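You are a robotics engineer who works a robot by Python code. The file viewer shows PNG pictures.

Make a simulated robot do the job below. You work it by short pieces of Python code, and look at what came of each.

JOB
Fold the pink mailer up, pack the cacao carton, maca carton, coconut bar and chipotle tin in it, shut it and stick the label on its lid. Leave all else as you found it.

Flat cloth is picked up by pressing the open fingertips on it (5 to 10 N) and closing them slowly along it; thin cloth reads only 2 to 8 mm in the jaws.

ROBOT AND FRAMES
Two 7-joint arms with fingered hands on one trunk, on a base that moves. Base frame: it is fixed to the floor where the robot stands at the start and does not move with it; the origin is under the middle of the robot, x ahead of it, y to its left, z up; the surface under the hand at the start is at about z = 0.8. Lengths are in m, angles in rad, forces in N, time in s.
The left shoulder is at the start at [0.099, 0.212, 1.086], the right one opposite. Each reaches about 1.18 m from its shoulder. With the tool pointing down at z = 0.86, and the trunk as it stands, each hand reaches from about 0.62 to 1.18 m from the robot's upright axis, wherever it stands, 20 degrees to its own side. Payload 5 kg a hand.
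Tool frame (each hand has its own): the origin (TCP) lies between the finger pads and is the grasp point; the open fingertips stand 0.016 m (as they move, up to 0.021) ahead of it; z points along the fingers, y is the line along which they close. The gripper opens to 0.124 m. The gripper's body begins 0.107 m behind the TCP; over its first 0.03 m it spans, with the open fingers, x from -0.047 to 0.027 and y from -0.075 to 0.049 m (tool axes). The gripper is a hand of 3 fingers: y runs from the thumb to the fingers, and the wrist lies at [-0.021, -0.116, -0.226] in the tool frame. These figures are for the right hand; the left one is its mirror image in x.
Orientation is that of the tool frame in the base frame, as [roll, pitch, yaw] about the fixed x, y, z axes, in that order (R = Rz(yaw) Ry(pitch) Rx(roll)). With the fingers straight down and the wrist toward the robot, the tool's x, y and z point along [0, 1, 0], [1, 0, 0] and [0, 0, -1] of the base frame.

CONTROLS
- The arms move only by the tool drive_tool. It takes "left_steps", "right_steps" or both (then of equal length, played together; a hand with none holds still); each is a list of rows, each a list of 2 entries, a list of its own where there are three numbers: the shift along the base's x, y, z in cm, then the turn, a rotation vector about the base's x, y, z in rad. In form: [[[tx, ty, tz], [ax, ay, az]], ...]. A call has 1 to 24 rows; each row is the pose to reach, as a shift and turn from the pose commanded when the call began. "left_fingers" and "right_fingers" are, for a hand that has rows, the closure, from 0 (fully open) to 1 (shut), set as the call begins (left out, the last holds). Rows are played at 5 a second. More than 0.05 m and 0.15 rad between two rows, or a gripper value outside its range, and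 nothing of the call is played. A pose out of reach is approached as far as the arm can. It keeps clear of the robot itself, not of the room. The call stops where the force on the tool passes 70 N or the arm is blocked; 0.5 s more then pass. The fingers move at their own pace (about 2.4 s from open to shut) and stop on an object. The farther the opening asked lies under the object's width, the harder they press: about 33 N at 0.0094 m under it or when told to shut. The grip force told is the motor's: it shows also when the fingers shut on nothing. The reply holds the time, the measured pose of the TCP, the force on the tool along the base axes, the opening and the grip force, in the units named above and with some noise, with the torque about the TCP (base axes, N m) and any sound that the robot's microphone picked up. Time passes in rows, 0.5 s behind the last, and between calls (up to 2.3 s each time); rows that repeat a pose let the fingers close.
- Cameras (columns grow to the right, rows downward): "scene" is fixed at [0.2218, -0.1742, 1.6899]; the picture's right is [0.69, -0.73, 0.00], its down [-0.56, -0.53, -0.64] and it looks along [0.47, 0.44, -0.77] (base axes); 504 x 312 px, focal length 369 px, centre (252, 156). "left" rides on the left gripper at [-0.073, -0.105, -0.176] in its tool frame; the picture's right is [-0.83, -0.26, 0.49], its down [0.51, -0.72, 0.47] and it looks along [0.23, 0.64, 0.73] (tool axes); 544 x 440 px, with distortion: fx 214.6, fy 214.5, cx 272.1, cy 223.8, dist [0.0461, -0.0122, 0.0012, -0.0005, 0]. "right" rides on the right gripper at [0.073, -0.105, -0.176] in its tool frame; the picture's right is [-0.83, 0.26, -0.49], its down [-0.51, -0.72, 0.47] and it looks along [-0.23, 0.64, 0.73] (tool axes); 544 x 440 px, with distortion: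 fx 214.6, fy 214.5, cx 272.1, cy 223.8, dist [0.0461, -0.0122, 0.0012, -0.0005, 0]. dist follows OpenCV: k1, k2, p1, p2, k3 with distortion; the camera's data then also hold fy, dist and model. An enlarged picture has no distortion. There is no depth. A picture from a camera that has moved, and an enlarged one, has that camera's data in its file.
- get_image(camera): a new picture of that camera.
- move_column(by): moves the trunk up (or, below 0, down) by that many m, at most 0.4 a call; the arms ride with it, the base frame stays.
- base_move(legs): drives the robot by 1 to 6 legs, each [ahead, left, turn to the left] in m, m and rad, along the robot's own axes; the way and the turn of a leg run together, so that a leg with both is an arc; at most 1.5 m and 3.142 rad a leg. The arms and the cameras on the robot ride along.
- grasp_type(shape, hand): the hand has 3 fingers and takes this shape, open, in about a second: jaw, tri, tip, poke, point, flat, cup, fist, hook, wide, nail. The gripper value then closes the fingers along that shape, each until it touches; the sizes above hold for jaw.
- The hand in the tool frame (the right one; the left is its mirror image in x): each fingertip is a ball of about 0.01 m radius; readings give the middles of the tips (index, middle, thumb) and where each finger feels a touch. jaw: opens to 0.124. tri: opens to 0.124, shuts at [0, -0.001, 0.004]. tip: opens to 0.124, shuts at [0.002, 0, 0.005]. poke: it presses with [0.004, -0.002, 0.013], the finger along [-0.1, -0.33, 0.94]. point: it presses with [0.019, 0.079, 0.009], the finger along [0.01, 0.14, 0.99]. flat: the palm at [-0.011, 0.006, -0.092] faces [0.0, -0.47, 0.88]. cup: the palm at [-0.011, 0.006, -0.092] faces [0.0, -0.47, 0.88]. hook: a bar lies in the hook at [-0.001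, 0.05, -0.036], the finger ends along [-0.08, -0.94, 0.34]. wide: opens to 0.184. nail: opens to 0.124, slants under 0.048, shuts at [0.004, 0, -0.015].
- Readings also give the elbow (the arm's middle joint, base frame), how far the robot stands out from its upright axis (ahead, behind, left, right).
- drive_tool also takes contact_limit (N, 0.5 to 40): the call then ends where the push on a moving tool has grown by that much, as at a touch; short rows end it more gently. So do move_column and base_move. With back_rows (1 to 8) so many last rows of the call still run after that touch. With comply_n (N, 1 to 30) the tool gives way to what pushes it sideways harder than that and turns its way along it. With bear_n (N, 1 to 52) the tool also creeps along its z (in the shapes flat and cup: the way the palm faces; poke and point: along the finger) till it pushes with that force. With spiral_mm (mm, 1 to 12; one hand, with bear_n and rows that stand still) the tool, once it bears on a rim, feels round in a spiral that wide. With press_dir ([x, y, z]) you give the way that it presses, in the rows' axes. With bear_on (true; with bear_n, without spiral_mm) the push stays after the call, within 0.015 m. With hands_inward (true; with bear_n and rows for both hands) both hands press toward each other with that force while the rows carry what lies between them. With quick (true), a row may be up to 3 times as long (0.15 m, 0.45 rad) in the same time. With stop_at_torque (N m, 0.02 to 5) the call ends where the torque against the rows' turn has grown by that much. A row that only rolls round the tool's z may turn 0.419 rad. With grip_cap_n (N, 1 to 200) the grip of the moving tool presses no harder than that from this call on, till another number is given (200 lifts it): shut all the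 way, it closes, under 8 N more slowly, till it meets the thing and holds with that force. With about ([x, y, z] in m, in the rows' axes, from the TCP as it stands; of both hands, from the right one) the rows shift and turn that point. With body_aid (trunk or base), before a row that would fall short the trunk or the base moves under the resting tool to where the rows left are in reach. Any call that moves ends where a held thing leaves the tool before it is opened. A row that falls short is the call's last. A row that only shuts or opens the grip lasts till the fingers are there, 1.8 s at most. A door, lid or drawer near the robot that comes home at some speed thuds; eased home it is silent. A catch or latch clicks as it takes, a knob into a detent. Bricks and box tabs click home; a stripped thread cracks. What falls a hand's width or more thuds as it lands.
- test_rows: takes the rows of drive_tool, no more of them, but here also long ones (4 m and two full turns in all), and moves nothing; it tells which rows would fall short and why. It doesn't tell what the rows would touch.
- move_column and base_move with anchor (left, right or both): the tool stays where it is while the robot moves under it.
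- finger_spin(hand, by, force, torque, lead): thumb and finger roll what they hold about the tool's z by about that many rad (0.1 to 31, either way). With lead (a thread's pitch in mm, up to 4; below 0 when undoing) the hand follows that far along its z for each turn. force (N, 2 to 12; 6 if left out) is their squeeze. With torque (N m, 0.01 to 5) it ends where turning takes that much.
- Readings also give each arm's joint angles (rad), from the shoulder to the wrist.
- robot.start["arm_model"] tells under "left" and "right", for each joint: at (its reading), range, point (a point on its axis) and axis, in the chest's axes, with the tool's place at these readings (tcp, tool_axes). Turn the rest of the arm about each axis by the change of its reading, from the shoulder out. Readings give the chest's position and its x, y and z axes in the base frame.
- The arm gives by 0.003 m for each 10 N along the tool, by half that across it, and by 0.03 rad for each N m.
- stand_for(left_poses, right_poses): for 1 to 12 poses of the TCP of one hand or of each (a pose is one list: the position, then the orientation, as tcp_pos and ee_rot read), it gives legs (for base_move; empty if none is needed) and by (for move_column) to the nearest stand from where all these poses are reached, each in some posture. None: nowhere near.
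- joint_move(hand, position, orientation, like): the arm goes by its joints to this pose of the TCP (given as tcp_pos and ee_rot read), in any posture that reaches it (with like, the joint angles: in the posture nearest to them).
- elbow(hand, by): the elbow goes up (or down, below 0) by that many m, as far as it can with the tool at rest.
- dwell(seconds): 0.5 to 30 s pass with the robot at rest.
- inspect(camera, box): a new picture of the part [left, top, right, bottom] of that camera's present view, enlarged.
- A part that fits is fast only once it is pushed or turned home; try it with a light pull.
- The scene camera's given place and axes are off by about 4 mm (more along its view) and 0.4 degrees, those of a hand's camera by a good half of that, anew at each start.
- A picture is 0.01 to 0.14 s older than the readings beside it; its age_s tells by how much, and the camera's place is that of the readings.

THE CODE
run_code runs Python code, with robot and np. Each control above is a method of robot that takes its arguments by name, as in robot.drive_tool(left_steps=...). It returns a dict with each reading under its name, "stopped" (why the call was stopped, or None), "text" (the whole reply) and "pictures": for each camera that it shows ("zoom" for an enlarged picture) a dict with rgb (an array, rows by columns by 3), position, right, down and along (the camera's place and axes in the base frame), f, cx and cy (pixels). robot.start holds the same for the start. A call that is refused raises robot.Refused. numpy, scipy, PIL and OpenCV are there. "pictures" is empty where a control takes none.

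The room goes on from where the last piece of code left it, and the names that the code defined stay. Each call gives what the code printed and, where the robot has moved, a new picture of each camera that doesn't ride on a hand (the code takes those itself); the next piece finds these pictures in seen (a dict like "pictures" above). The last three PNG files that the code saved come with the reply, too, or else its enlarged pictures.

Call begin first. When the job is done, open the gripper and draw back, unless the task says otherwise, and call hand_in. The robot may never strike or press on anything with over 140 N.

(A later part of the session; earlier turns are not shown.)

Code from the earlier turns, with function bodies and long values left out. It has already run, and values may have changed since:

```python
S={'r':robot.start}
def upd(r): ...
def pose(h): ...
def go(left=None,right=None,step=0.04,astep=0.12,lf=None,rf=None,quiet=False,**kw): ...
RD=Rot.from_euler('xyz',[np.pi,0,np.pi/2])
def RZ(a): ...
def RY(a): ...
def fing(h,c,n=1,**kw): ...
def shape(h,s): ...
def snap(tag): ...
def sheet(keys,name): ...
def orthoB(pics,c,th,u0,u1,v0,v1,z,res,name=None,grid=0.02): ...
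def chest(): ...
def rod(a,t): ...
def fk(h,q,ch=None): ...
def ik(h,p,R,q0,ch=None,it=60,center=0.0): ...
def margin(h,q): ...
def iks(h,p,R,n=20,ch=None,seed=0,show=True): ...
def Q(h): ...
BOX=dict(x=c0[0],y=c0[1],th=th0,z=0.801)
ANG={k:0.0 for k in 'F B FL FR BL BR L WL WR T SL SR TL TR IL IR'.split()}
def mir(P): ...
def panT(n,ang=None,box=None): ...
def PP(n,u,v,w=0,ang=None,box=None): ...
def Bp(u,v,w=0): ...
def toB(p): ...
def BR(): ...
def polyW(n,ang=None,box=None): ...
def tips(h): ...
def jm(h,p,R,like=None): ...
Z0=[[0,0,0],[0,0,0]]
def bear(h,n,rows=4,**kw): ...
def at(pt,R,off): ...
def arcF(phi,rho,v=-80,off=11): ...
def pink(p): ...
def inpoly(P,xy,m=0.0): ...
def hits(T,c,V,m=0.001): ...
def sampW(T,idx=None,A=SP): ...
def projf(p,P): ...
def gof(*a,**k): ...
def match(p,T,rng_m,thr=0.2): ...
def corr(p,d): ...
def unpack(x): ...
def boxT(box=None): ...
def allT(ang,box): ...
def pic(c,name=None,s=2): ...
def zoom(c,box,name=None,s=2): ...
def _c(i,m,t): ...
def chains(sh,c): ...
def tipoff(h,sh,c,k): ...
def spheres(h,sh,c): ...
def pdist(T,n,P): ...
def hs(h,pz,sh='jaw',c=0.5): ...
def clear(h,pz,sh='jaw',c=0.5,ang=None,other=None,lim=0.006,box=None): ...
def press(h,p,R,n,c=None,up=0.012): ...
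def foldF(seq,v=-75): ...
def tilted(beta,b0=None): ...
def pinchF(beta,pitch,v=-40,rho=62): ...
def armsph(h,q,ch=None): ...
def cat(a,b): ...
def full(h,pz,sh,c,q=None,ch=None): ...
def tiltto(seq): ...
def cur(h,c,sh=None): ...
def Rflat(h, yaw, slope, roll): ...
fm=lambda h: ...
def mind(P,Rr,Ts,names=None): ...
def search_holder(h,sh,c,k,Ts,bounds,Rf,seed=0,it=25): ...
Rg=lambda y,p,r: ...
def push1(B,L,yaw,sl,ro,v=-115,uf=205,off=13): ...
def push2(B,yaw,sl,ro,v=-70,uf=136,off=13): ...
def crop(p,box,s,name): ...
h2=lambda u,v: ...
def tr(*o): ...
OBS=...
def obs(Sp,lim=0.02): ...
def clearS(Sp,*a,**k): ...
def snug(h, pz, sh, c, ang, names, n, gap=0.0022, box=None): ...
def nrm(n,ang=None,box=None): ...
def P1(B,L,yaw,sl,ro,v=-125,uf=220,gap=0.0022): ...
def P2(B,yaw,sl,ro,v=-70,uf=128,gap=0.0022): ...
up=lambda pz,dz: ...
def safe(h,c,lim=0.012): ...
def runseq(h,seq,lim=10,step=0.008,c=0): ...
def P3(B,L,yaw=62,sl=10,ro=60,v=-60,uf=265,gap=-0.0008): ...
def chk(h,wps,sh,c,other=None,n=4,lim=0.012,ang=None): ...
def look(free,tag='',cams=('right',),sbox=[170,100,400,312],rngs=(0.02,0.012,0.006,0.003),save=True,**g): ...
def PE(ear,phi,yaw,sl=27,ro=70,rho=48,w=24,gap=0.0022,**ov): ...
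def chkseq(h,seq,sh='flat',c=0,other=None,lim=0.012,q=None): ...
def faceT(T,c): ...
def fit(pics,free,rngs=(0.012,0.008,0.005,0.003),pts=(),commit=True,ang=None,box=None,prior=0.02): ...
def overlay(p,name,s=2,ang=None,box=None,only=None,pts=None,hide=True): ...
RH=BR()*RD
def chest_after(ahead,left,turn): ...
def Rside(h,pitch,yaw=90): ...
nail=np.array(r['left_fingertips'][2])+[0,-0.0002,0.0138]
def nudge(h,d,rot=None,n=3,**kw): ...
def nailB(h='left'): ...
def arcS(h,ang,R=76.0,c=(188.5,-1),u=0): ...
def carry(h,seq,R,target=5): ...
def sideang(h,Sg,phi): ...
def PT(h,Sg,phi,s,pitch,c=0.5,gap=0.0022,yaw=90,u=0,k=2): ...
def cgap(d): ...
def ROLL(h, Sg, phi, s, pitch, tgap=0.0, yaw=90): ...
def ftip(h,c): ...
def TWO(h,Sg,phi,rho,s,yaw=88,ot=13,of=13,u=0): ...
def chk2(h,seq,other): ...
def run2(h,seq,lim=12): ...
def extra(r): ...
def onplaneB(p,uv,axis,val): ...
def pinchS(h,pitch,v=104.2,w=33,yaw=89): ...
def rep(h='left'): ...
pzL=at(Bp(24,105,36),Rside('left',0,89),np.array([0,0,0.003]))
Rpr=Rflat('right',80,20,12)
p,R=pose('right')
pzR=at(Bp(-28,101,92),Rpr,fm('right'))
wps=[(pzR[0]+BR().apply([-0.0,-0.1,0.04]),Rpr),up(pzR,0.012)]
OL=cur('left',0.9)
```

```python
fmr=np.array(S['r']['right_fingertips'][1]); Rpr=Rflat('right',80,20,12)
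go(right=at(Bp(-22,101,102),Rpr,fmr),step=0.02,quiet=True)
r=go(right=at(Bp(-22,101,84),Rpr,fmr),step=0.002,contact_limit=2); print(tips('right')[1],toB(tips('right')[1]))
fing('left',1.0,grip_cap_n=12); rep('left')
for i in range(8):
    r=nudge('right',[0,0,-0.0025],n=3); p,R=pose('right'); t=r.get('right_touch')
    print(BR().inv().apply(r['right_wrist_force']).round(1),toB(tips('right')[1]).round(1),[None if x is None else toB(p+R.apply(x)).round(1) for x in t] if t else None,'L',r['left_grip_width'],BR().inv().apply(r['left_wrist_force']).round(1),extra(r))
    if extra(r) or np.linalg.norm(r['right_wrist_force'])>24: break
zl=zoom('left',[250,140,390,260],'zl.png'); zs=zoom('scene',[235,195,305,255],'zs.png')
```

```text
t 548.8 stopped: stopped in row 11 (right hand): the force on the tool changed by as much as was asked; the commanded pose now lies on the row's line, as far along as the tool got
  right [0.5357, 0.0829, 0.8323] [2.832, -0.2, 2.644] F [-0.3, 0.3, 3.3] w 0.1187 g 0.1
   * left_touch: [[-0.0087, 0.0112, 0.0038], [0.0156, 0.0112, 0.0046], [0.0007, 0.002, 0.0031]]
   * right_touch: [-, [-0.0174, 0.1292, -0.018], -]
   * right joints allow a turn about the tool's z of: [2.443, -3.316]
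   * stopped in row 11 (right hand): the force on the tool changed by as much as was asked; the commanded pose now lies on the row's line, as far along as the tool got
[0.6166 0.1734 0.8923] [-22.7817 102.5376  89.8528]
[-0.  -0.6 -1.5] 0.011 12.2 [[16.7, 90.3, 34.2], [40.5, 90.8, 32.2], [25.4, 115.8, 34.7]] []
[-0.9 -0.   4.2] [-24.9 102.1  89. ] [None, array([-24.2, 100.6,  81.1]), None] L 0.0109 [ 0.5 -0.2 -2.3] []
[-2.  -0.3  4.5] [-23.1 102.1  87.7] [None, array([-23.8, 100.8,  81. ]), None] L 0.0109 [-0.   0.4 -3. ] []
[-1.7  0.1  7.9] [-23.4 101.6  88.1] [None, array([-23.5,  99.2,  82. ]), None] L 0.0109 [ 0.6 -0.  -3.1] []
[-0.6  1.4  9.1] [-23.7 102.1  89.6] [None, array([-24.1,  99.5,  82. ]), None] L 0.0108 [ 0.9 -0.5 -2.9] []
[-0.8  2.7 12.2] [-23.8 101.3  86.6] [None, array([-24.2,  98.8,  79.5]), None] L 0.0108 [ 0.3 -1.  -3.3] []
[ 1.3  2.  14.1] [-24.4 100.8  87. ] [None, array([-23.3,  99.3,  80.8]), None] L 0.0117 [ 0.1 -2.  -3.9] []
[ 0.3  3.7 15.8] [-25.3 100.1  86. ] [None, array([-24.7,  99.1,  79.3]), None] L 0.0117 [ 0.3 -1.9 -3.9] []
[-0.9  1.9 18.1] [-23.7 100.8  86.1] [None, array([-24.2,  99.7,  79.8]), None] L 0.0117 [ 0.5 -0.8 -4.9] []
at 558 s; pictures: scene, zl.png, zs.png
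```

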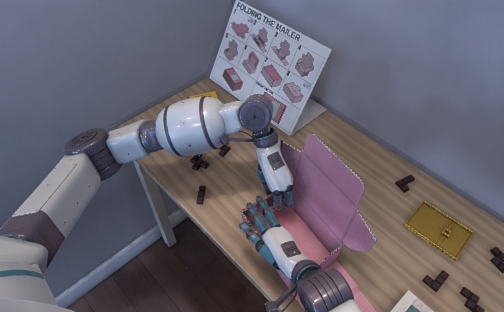

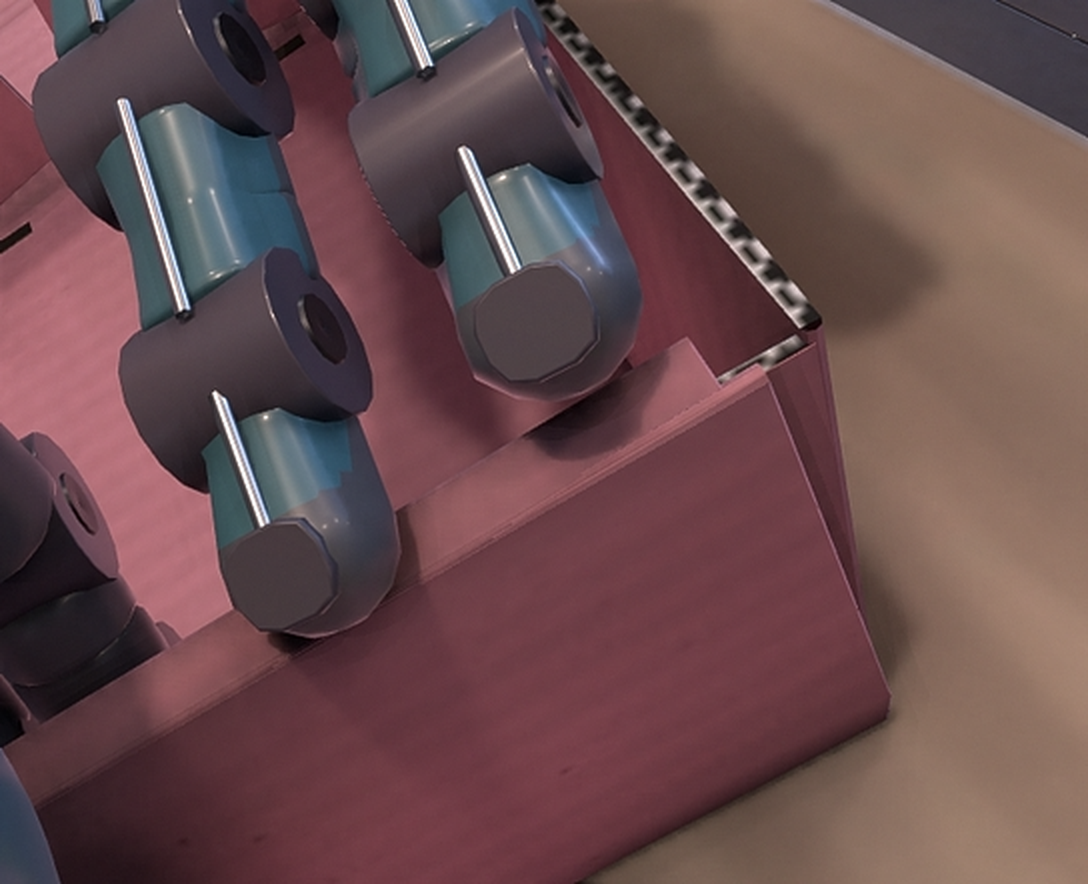

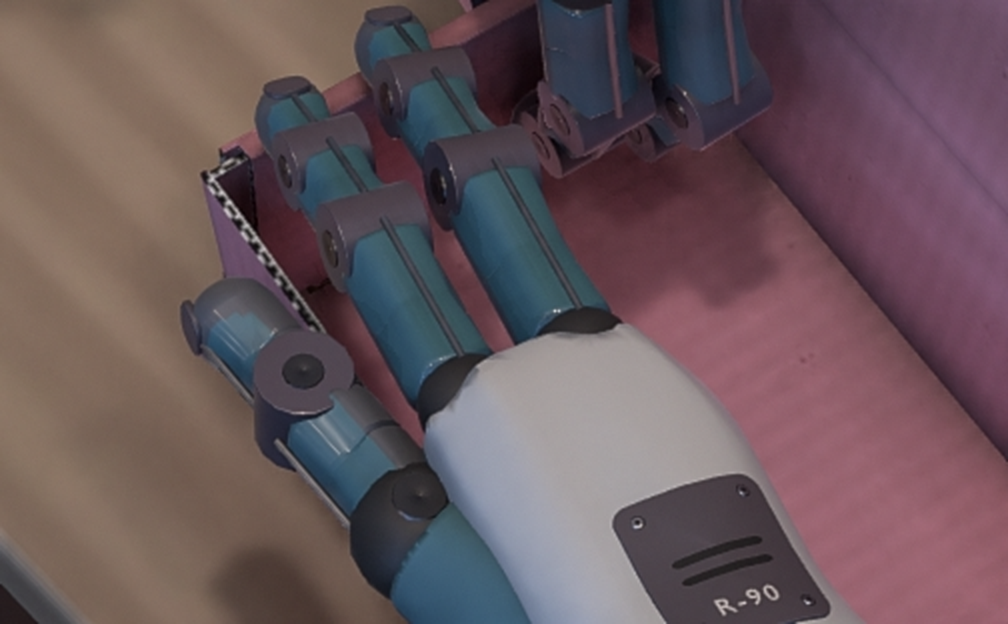

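```python
r=robot.dwell(seconds=0.5); upd(r)
print(r['text'])
print(BOX,ANG)
pz=zoom('scene',[170,100,400,312],'a.png')
pl=pic('left','b.png'); pr=pic('right','c.png')
import inspect as I_
```

```text
time_s: 558.2
left_tcp_pos: [0.6641, 0.1669, 0.8392]
left_ee_rot: [-3.139, 0.0, -0.246]
left_wrist_force: [0.5, -0.4, -5.2]
left_mean force: [0.86, -1.4, -4.44]
left_wrist_torque: [0.04, 0.01, 0.0]
left_grip_width: 0.0117
left_grasp_force: 11.9
left_shape: jaw
left_fingertips: [[-0.0077, 0.0178, 0.0032], [0.0149, 0.0194, 0.0047], [0.0003, -0.0072, 0.003]]
left_touch: [[-0.0078, 0.0112, 0.0026], [0.0151, 0.0107, 0.0038], [0.0009, 0.0021, 0.0028]]
left_joint angles: [1.719, 0.848, -0.934, 1.67, 1.815, -1.491, -0.963]
left_elbow: [0.3942, 0.5563, 0.952]
right_tcp_pos: [0.5388, 0.0843, 0.8221]
right_ee_rot: [2.774, -0.174, 2.655]
right_wrist_force: [0.4, 2.1, 18.5]
right_mean force: [0.85, 2.92, 18.11]
right_wrist_torque: [1.4, -1.38, 0.2]
right_grip_width: 0.1187
right_grasp_force: 0.0
right_shape: flat
right_fingertips: [[0.015, 0.1193, -0.0302], [-0.0147, 0.1311, -0.0254], [0.0503, 0.0703, -0.058]]
right_touch: [-, [-0.0166, 0.1287, -0.0201], -]
right_joint angles: [1.897, 0.763, -1.464, 2.115, 1.286, -0.574, 0.258]
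right_elbow: [0.3081, -0.5119, 0.9825]
trunk travel left (down, up): [-0.278, 0.286]
robot x, y, heading: [-0.0828, 0.0531, -0.115]
stands out: [0.82, 0.297, 0.647, 0.596]
chest position: [0.0017, 0.0469, 1.1013]
chest axes: [[0.8037, -0.0949, -0.5874], [0.1173, 0.9931, 0.0001], [0.5833, -0.069, 0.8093]]
{'x': np.float64(0.6126418849805957), 'y': np.float64(0.06789298482114332), 'th': np.float64(-14.659958487902381), 'z': 0.802, 's': 1.005, 'pitch': 0.0, 'roll': 0.0} {'F': np.float64(86.58522769726554), 'B': np.float64(85.39274768346084), 'FL': 90, 'FR': 84, 'BL': 90, 'BR': 88, 'L': np.float64(-1.4132857267186862), 'WL': 0, 'WR': 2, 'T': 0, 'SL': 90, 'SR': 0.0, 'TL': 65, 'TR': 0.0, 'IL': 115, 'IR': 0.0}
at 558 s; pictures: scene, a.png, b.png, c.png
```

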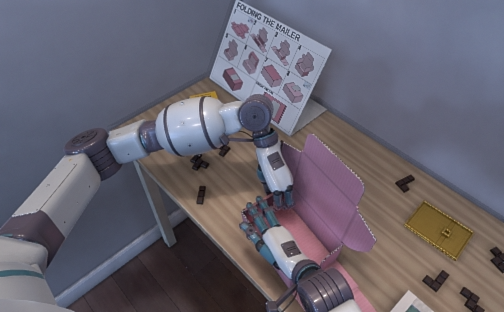

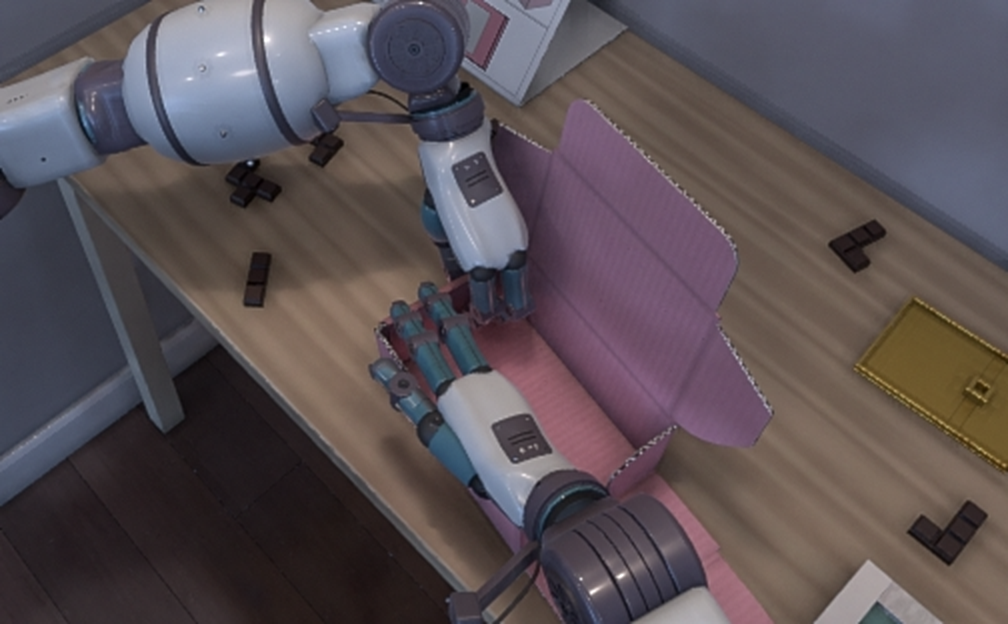

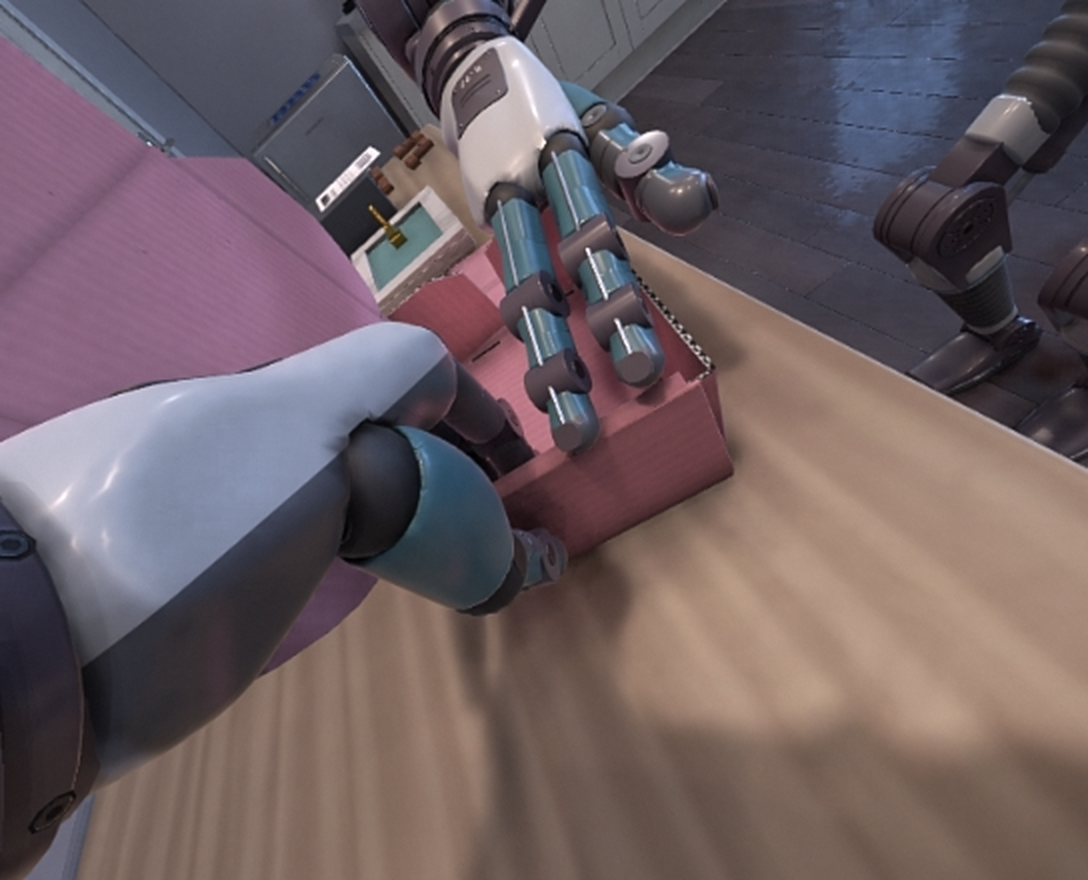

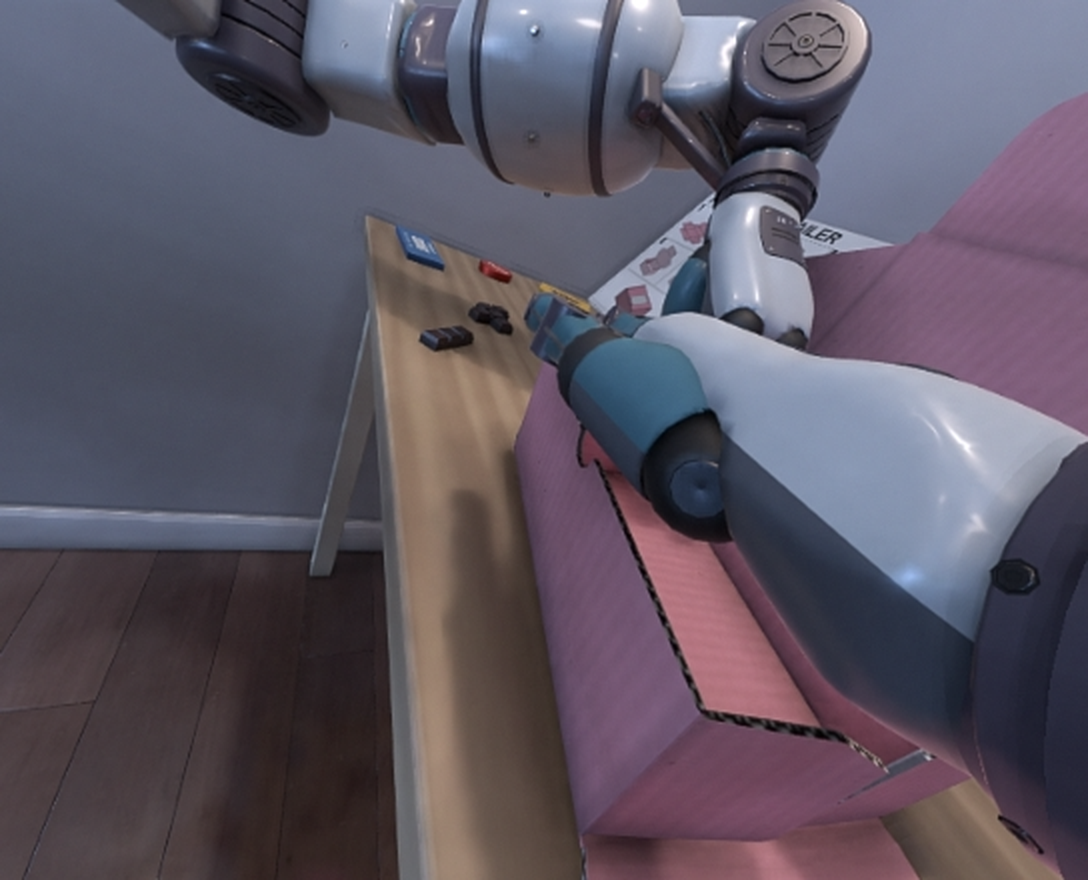

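```python
r=robot.drive_tool(left_steps=[[[0,0,0],[0,0,0]]]*4,left_fingers=1.0,grip_cap_n=30); upd(r)
print(extra(r)); print(r['left_grip_width'],r['left_grasp_force'],r['left_wrist_force'],r['right_wrist_force'],r['left_fingertips'],r['right_fingertips'])
pl=zoom('left',[200,130,400,300],'b.png')
```

```text
[]
0.0099 30.0 [0.6, -0.8, -4.4] [0.1, 2.6, 18.5] [[-0.0088, 0.0182, 0.004], [0.0161, 0.0178, 0.004], [0.001, -0.0062, 0.0019]] [[0.015, 0.1193, -0.0302], [-0.0152, 0.1309, -0.0238], [0.0503, 0.0703, -0.058]]
at 559 s; pictures: scene, b.png
```

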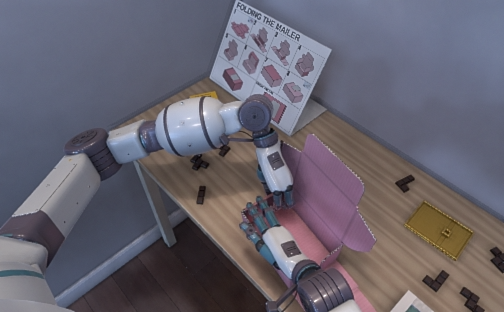

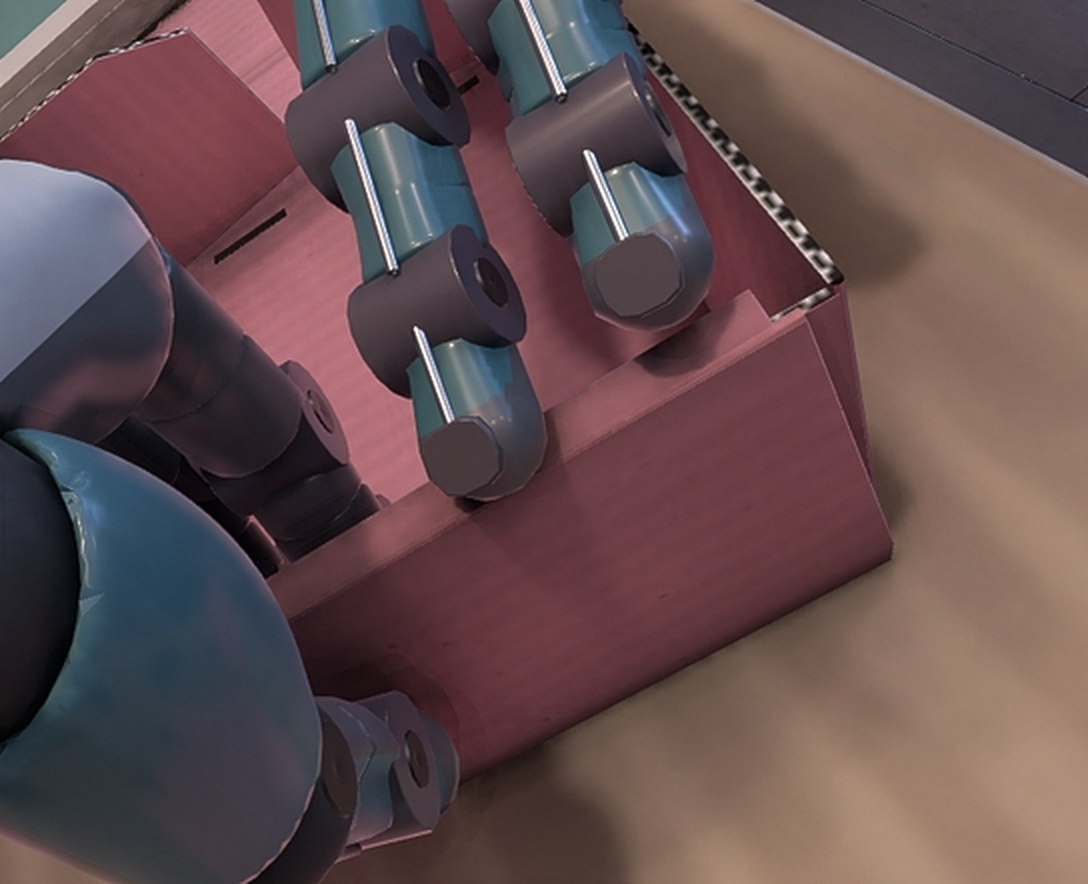

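```python
def st(r):
    print('t',r['time_s'],'Lw',r['left_grip_width'],r['left_grasp_force'],'LF',r['left_wrist_force'],'RF',r['right_wrist_force'],'Rtip',np.round([toB(t) for t in tips('right')],1).tolist(),r['stopped'],extra(r))
r=upd(robot.drive_tool(left_steps=[[[0,0,0],[0,0,0]]]*4,left_fingers=1.0,grip_cap_n=10)); st(r)
for i in range(3):
    r=nudge('right',[0,0,-0.004],n=3); st(r)
    if r['stopped'] or extra(r): break
pl=zoom('left',[200,130,400,300],'b.png')
```

```text
t 560.5 Lw 0.0105 10.6 LF [-1.5, -1.2, -5.2] RF [0.5, 2.8, 19.3] Rtip [[-56.6, 93.9, 92.4], [-25.1, 99.9, 85.4], [-101.5, 47.5, 106.7]] None []
t 561.4 Lw 0.0105 10.1 LF [-0.1, -1.9, -5.5] RF [1.6, 3.9, 21.3] Rtip [[-56.7, 95.0, 91.6], [-24.7, 101.8, 85.9], [-101.7, 48.5, 105.3]] None []
t 562.5 Lw 0.0105 9.9 LF [-0.2, -1.0, -5.8] RF [1.1, 3.2, 22.3] Rtip [[-56.1, 92.7, 89.1], [-23.3, 99.7, 86.2], [-101.2, 46.2, 102.4]] None ['heard: click, click']
at 562 s; pictures: scene, b.png
```

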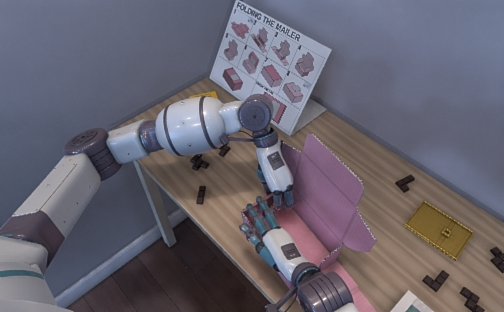

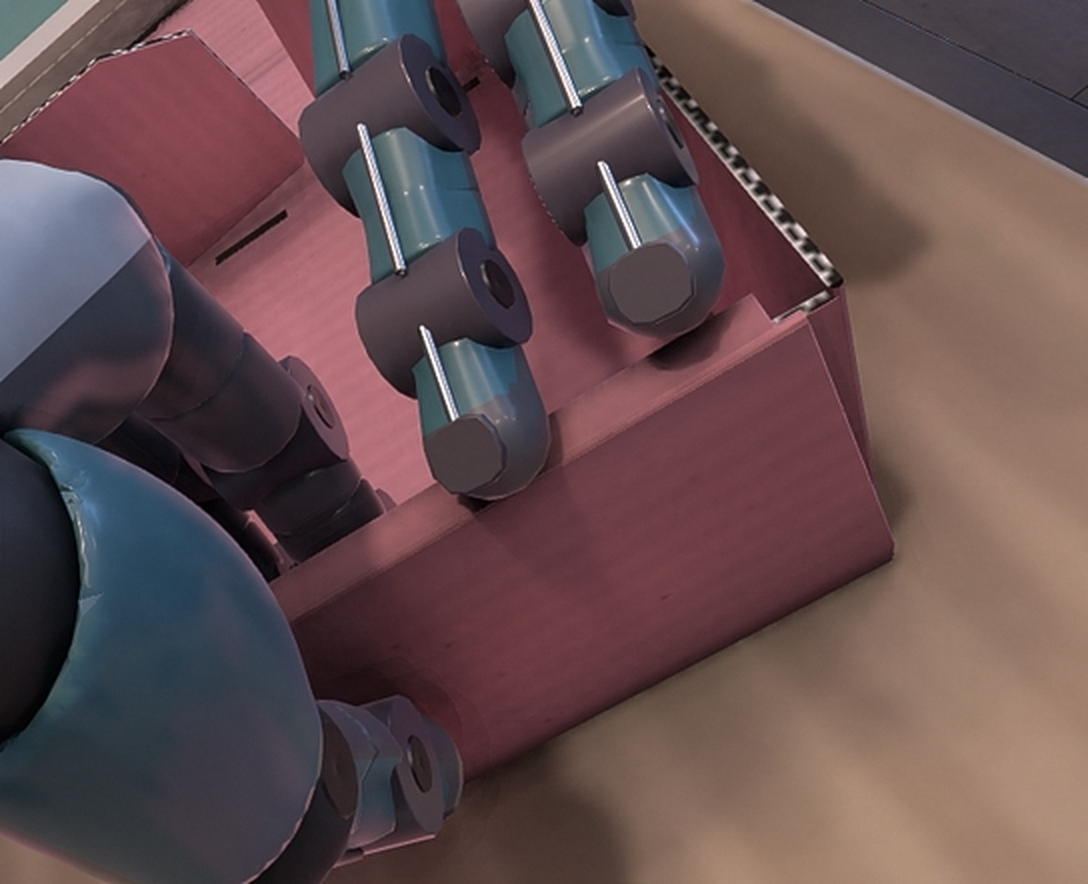

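```python
r=nudge('right',[0,0,0.02],n=5); st(r)
r=nudge('right',[0,0,0.035],n=4); st(r)
r=upd(robot.drive_tool(left_steps=[[[0,0,0],[0,0,0]]]*4,left_fingers=0.72)); st(r)
print(np.round([toB(t) for t in tips('left')],1), r['left_touch'])
pl=zoom('left',[180,110,420,320],'b.png'); pz=zoom('scene',[210,150,340,280],'a.png')
```

```text
t 564.0 Lw 0.0098 10.1 LF [-0.7, -1.2, -3.7] RF [3.5, 6.1, 15.5] Rtip [[-56.6, 97.4, 100.3], [-26.0, 101.2, 86.6], [-101.3, 51.2, 115.7]] None []
t 565.3 Lw 0.0093 10.2 LF [0.0, -0.1, -0.3] RF [-0.3, -0.3, 0.2] Rtip [[-53.5, 96.6, 121.9], [-24.4, 99.0, 108.1], [-98.2, 51.5, 140.5]] None []
t 567.5 Lw 0.0358 0.0 LF [0.1, -0.3, -0.3] RF [0.0, 0.3, 0.2] Rtip [[-53.2, 96.3, 121.8], [-21.8, 102.0, 113.2], [-98.0, 51.3, 140.4]] None []
Traceback (most recent call last):
  File "code98", line 4, in <module>
    print(np.round([toB(t) for t in tips('left')],1), r['left_touch'])
                                                      ~^^^^^^^^^^^^^^
KeyError: 'left_touch'
at 568 s; pictures: scene
```

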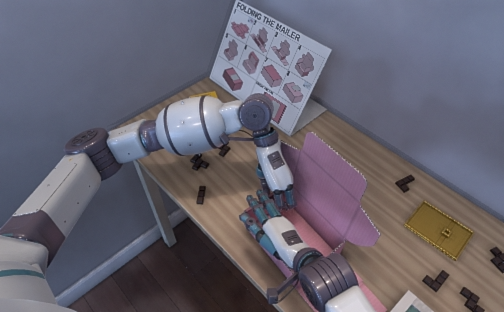

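```python
print(np.round([toB(t) for t in tips('left')],1))
pl=zoom('left',[180,110,420,320],'b.png'); pz=zoom('scene',[210,120,400,300],'a.png')
pr=pic('right','c.png')
```

```text
[[ 18.7  80.6  34.4]
 [ 41.7  81.9  33.2]
 [ 25.4 136.1  35.9]]
at 568 s; pictures: b.png, a.png, c.png
```

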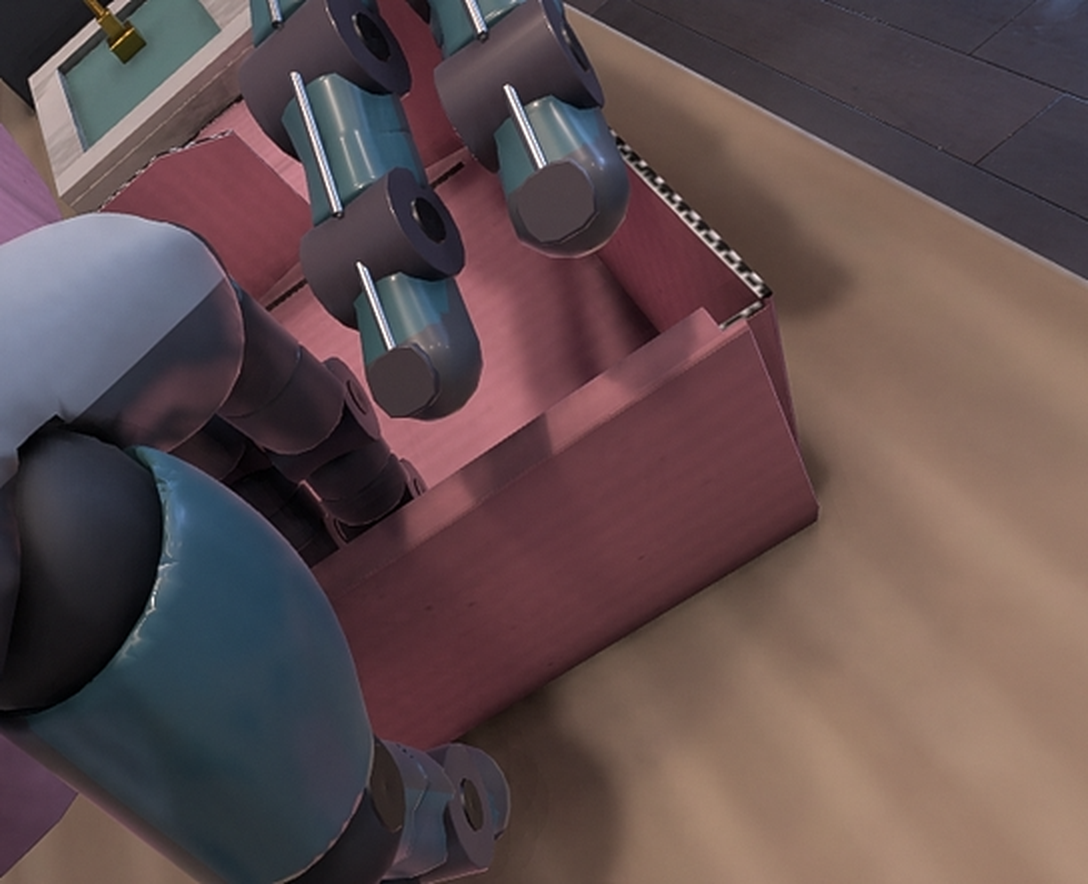

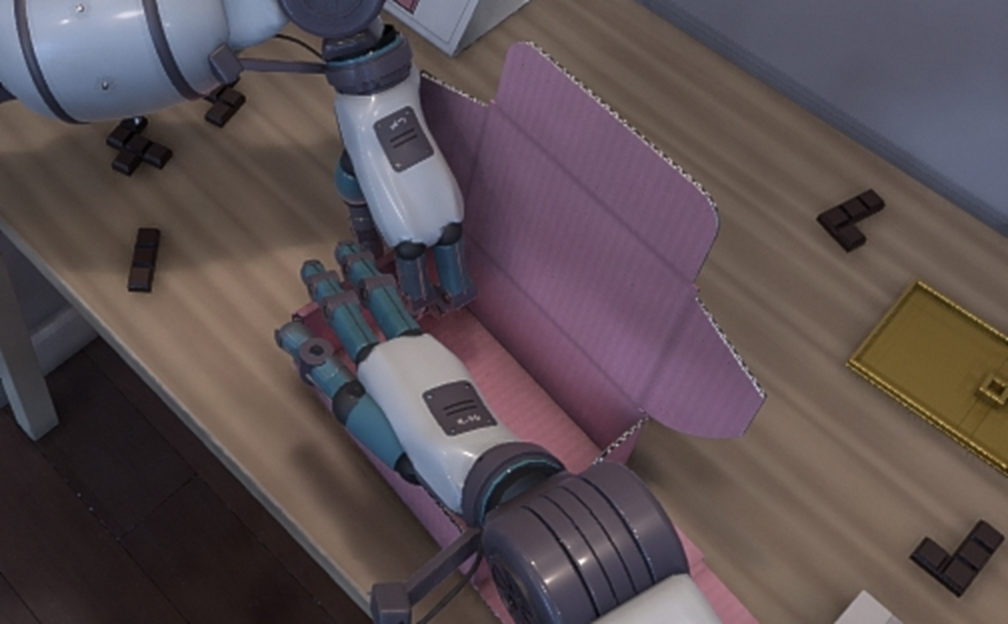

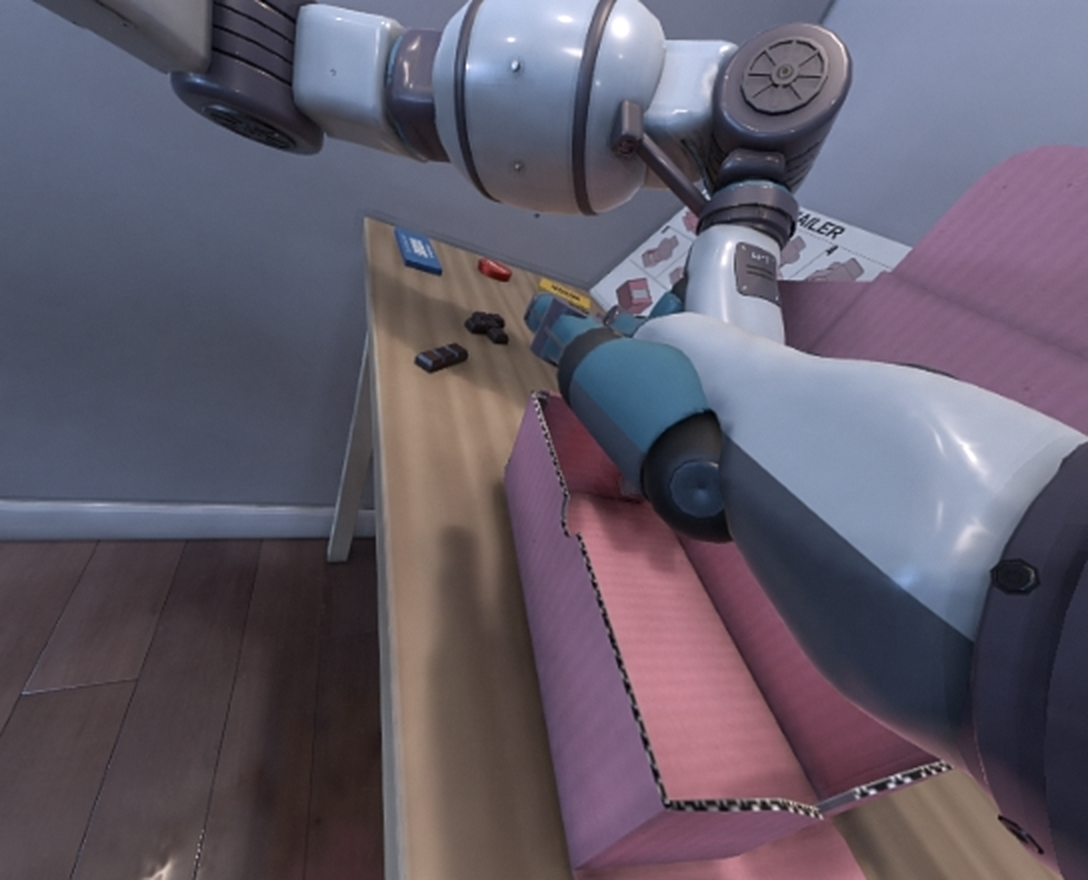

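```python
ANG.update(SL=90,TL=88,IL=92)
p,R=pose('right')
r=gof(right=(p+[-0.01,-0.14,0.10],R),step=0.02)
print(OBS)
print(nail)
pr=pic('right','c.png')
```

```text
t 569.9 stopped: None
  right [0.5255, -0.0584, 0.9585] [2.842, -0.194, 2.634] F [-0.9, 0.0, 0.5] w 0.1187 g 0.0
   * right joints allow a turn about the tool's z of: [3.142, -3.142]
{'label': ((0.554, -0.555, 0.8), (0.698, -0.434, 0.877)), 'tray': ((0.525, -0.425, 0.8), (0.7, -0.215, 0.827)), 'pin': ((0.607, -0.339, 0.8), (0.625, -0.321, 0.873)), 'gold': ((0.86, -0.28, 0.8), (0.985, -0.125, 0.82)), 'board': ((0.905, 0.3, 0.8), (1.05, 0.76, 0.86)), 'wall': ((1.07, -1, 0.5), (1.3, 1, 2)), 'chocL': ((0.52, 0.31, 0.8), (0.88, 0.76, 0.82)), 'chocR': ((0.74, -0.58, 0.8), (0.99, -0.23, 0.822)), 'lwall': ((-1, 0.79, 0), (1.2, 1.2, 2)), 'board2': ((0.94, 0.29, 0.86), (1.05, 0.76, 0.93)), 'board3': ((0.98, 0.29, 0.93), (1.07, 0.76, 1.08))}
[ 0.0006 -0.0405  0.0098]
at 570 s; pictures: scene, c.png
```

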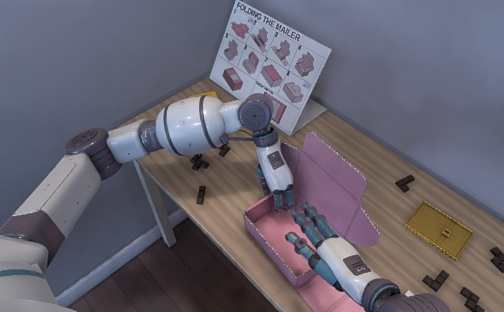

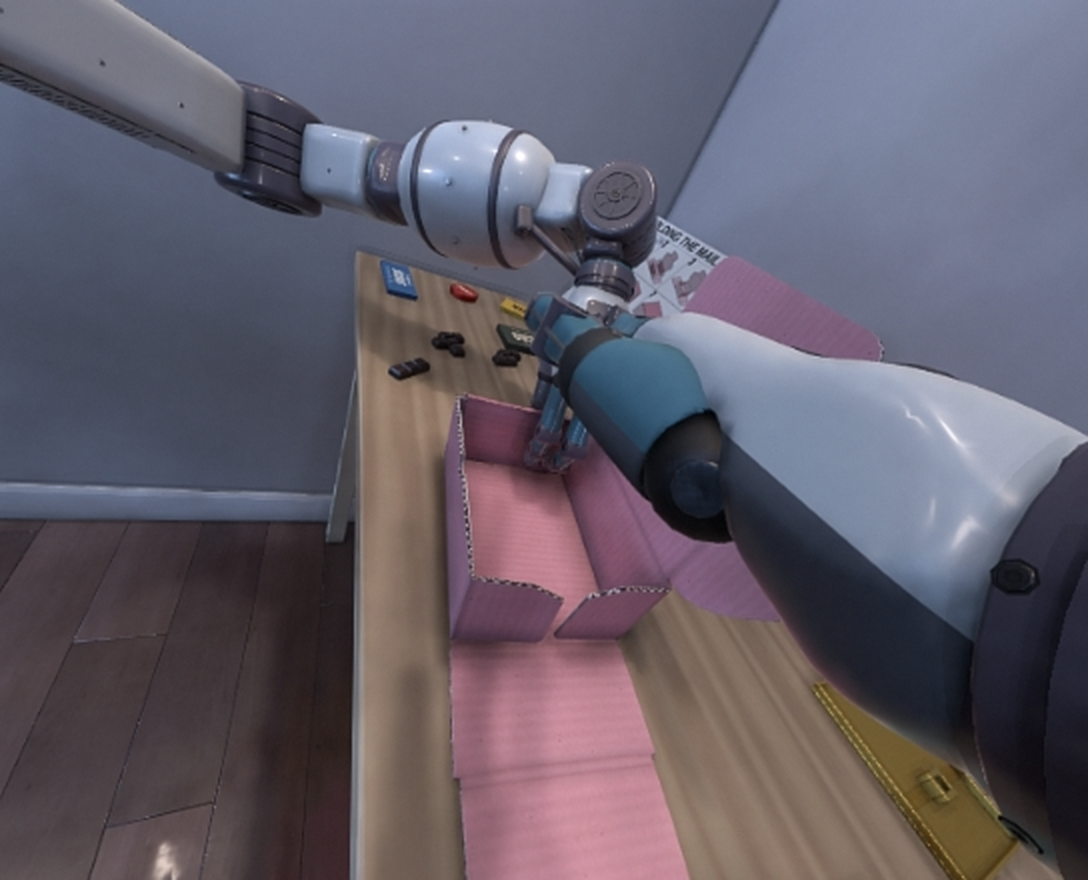

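```python
r=upd(robot.drive_tool(left_steps=[Z0]*6,left_fingers=1.0,grip_cap_n=15)); st(r)
def movebox(h,x,y,th,via=None,dz=0.0,step=0.01):
    p,R=pose(h); T0=boxT(); rel_p=np.linalg.inv(T0)@np.r_[p,1]; R0=BR().inv()*R
    old=dict(BOX); L=[]
    for (a,b,c) in (via or [])+[(x,y,th)]:
        BOX.update(x=a,y=b,th=c); L.append(((boxT()@rel_p)[:3]+[0,0,dz],BR()*R0))
    BOX.update(old); return L
L=movebox('left',0.625,0.125,-3.5,via=[(0.620,0.115,-13)])
q=Q('left')
for pz in L:
    Sp,q=full('left',pz,'jaw',0.9,q); print(np.round(pz[0],3),obs(Sp),'m%.2f'%margin('left',q),np.round(fk('left',q)[2][3],3))
```

```text
t 572.3 Lw 0.0056 14.8 LF [-0.1, 0.6, -0.1] RF [-0.5, 0.3, 0.4] Rtip [[-28.4, -41.7, 221.0], [3.0, -36.1, 212.4], [-73.2, -86.7, 239.6]] None []
[0.67  0.215 0.841]  m0.50 [0.371 0.58  0.959]
[0.658 0.232 0.841]  m0.60 [0.342 0.608 0.964]
at 572 s; pictures: scene
```

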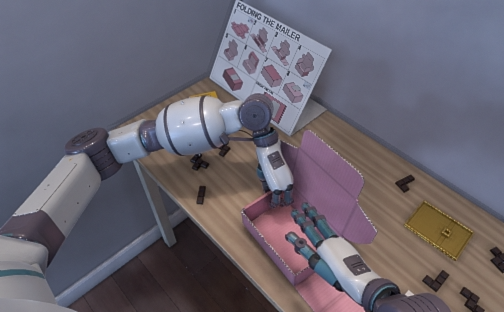

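```python
r=go(left=L,step=0.008,astep=0.03); st(r)
BOX.update(x=0.625,y=0.125,th=-3.5)
ps=look(['x','y','th','F','B','L','FR','BR'],cams=('right','left'),sbox=[180,90,400,312])
```

```text
t 575.2 stopped: None
  left [0.6579, 0.2336, 0.8407] [3.141, -0.002, -0.052] F [0.4, 0.4, 0.6] w 0.0057 g 15.6
   * left_touch: [[-0.0091, 0.0028, 0.0043], [0.0147, 0.0033, 0.005], [0.0003, -0.0058, 0.0029]]
   * left joints allow a turn about the tool's z of: [2.443, -3.491]
t 575.2 Lw 0.0057 15.6 LF [0.4, 0.4, 0.6] RF [-0.1, 0.4, -1.1] Rtip [[-28.6, -41.8, 220.8], [2.8, -36.1, 212.2], [-73.4, -86.8, 239.4]] None []
fit n [223, 92, 187] med 0.53 mm x=0.6264(0.0001) y=0.1331(0.0001) th=-3.2(0.0) F=86.2(0.2) B=85.0(0.3) L=-0.1(0.4) FR=84.8(1.8) BR=89.1(1.3)
at 575 s; pictures: scene, r.png, l.png, s.png
```

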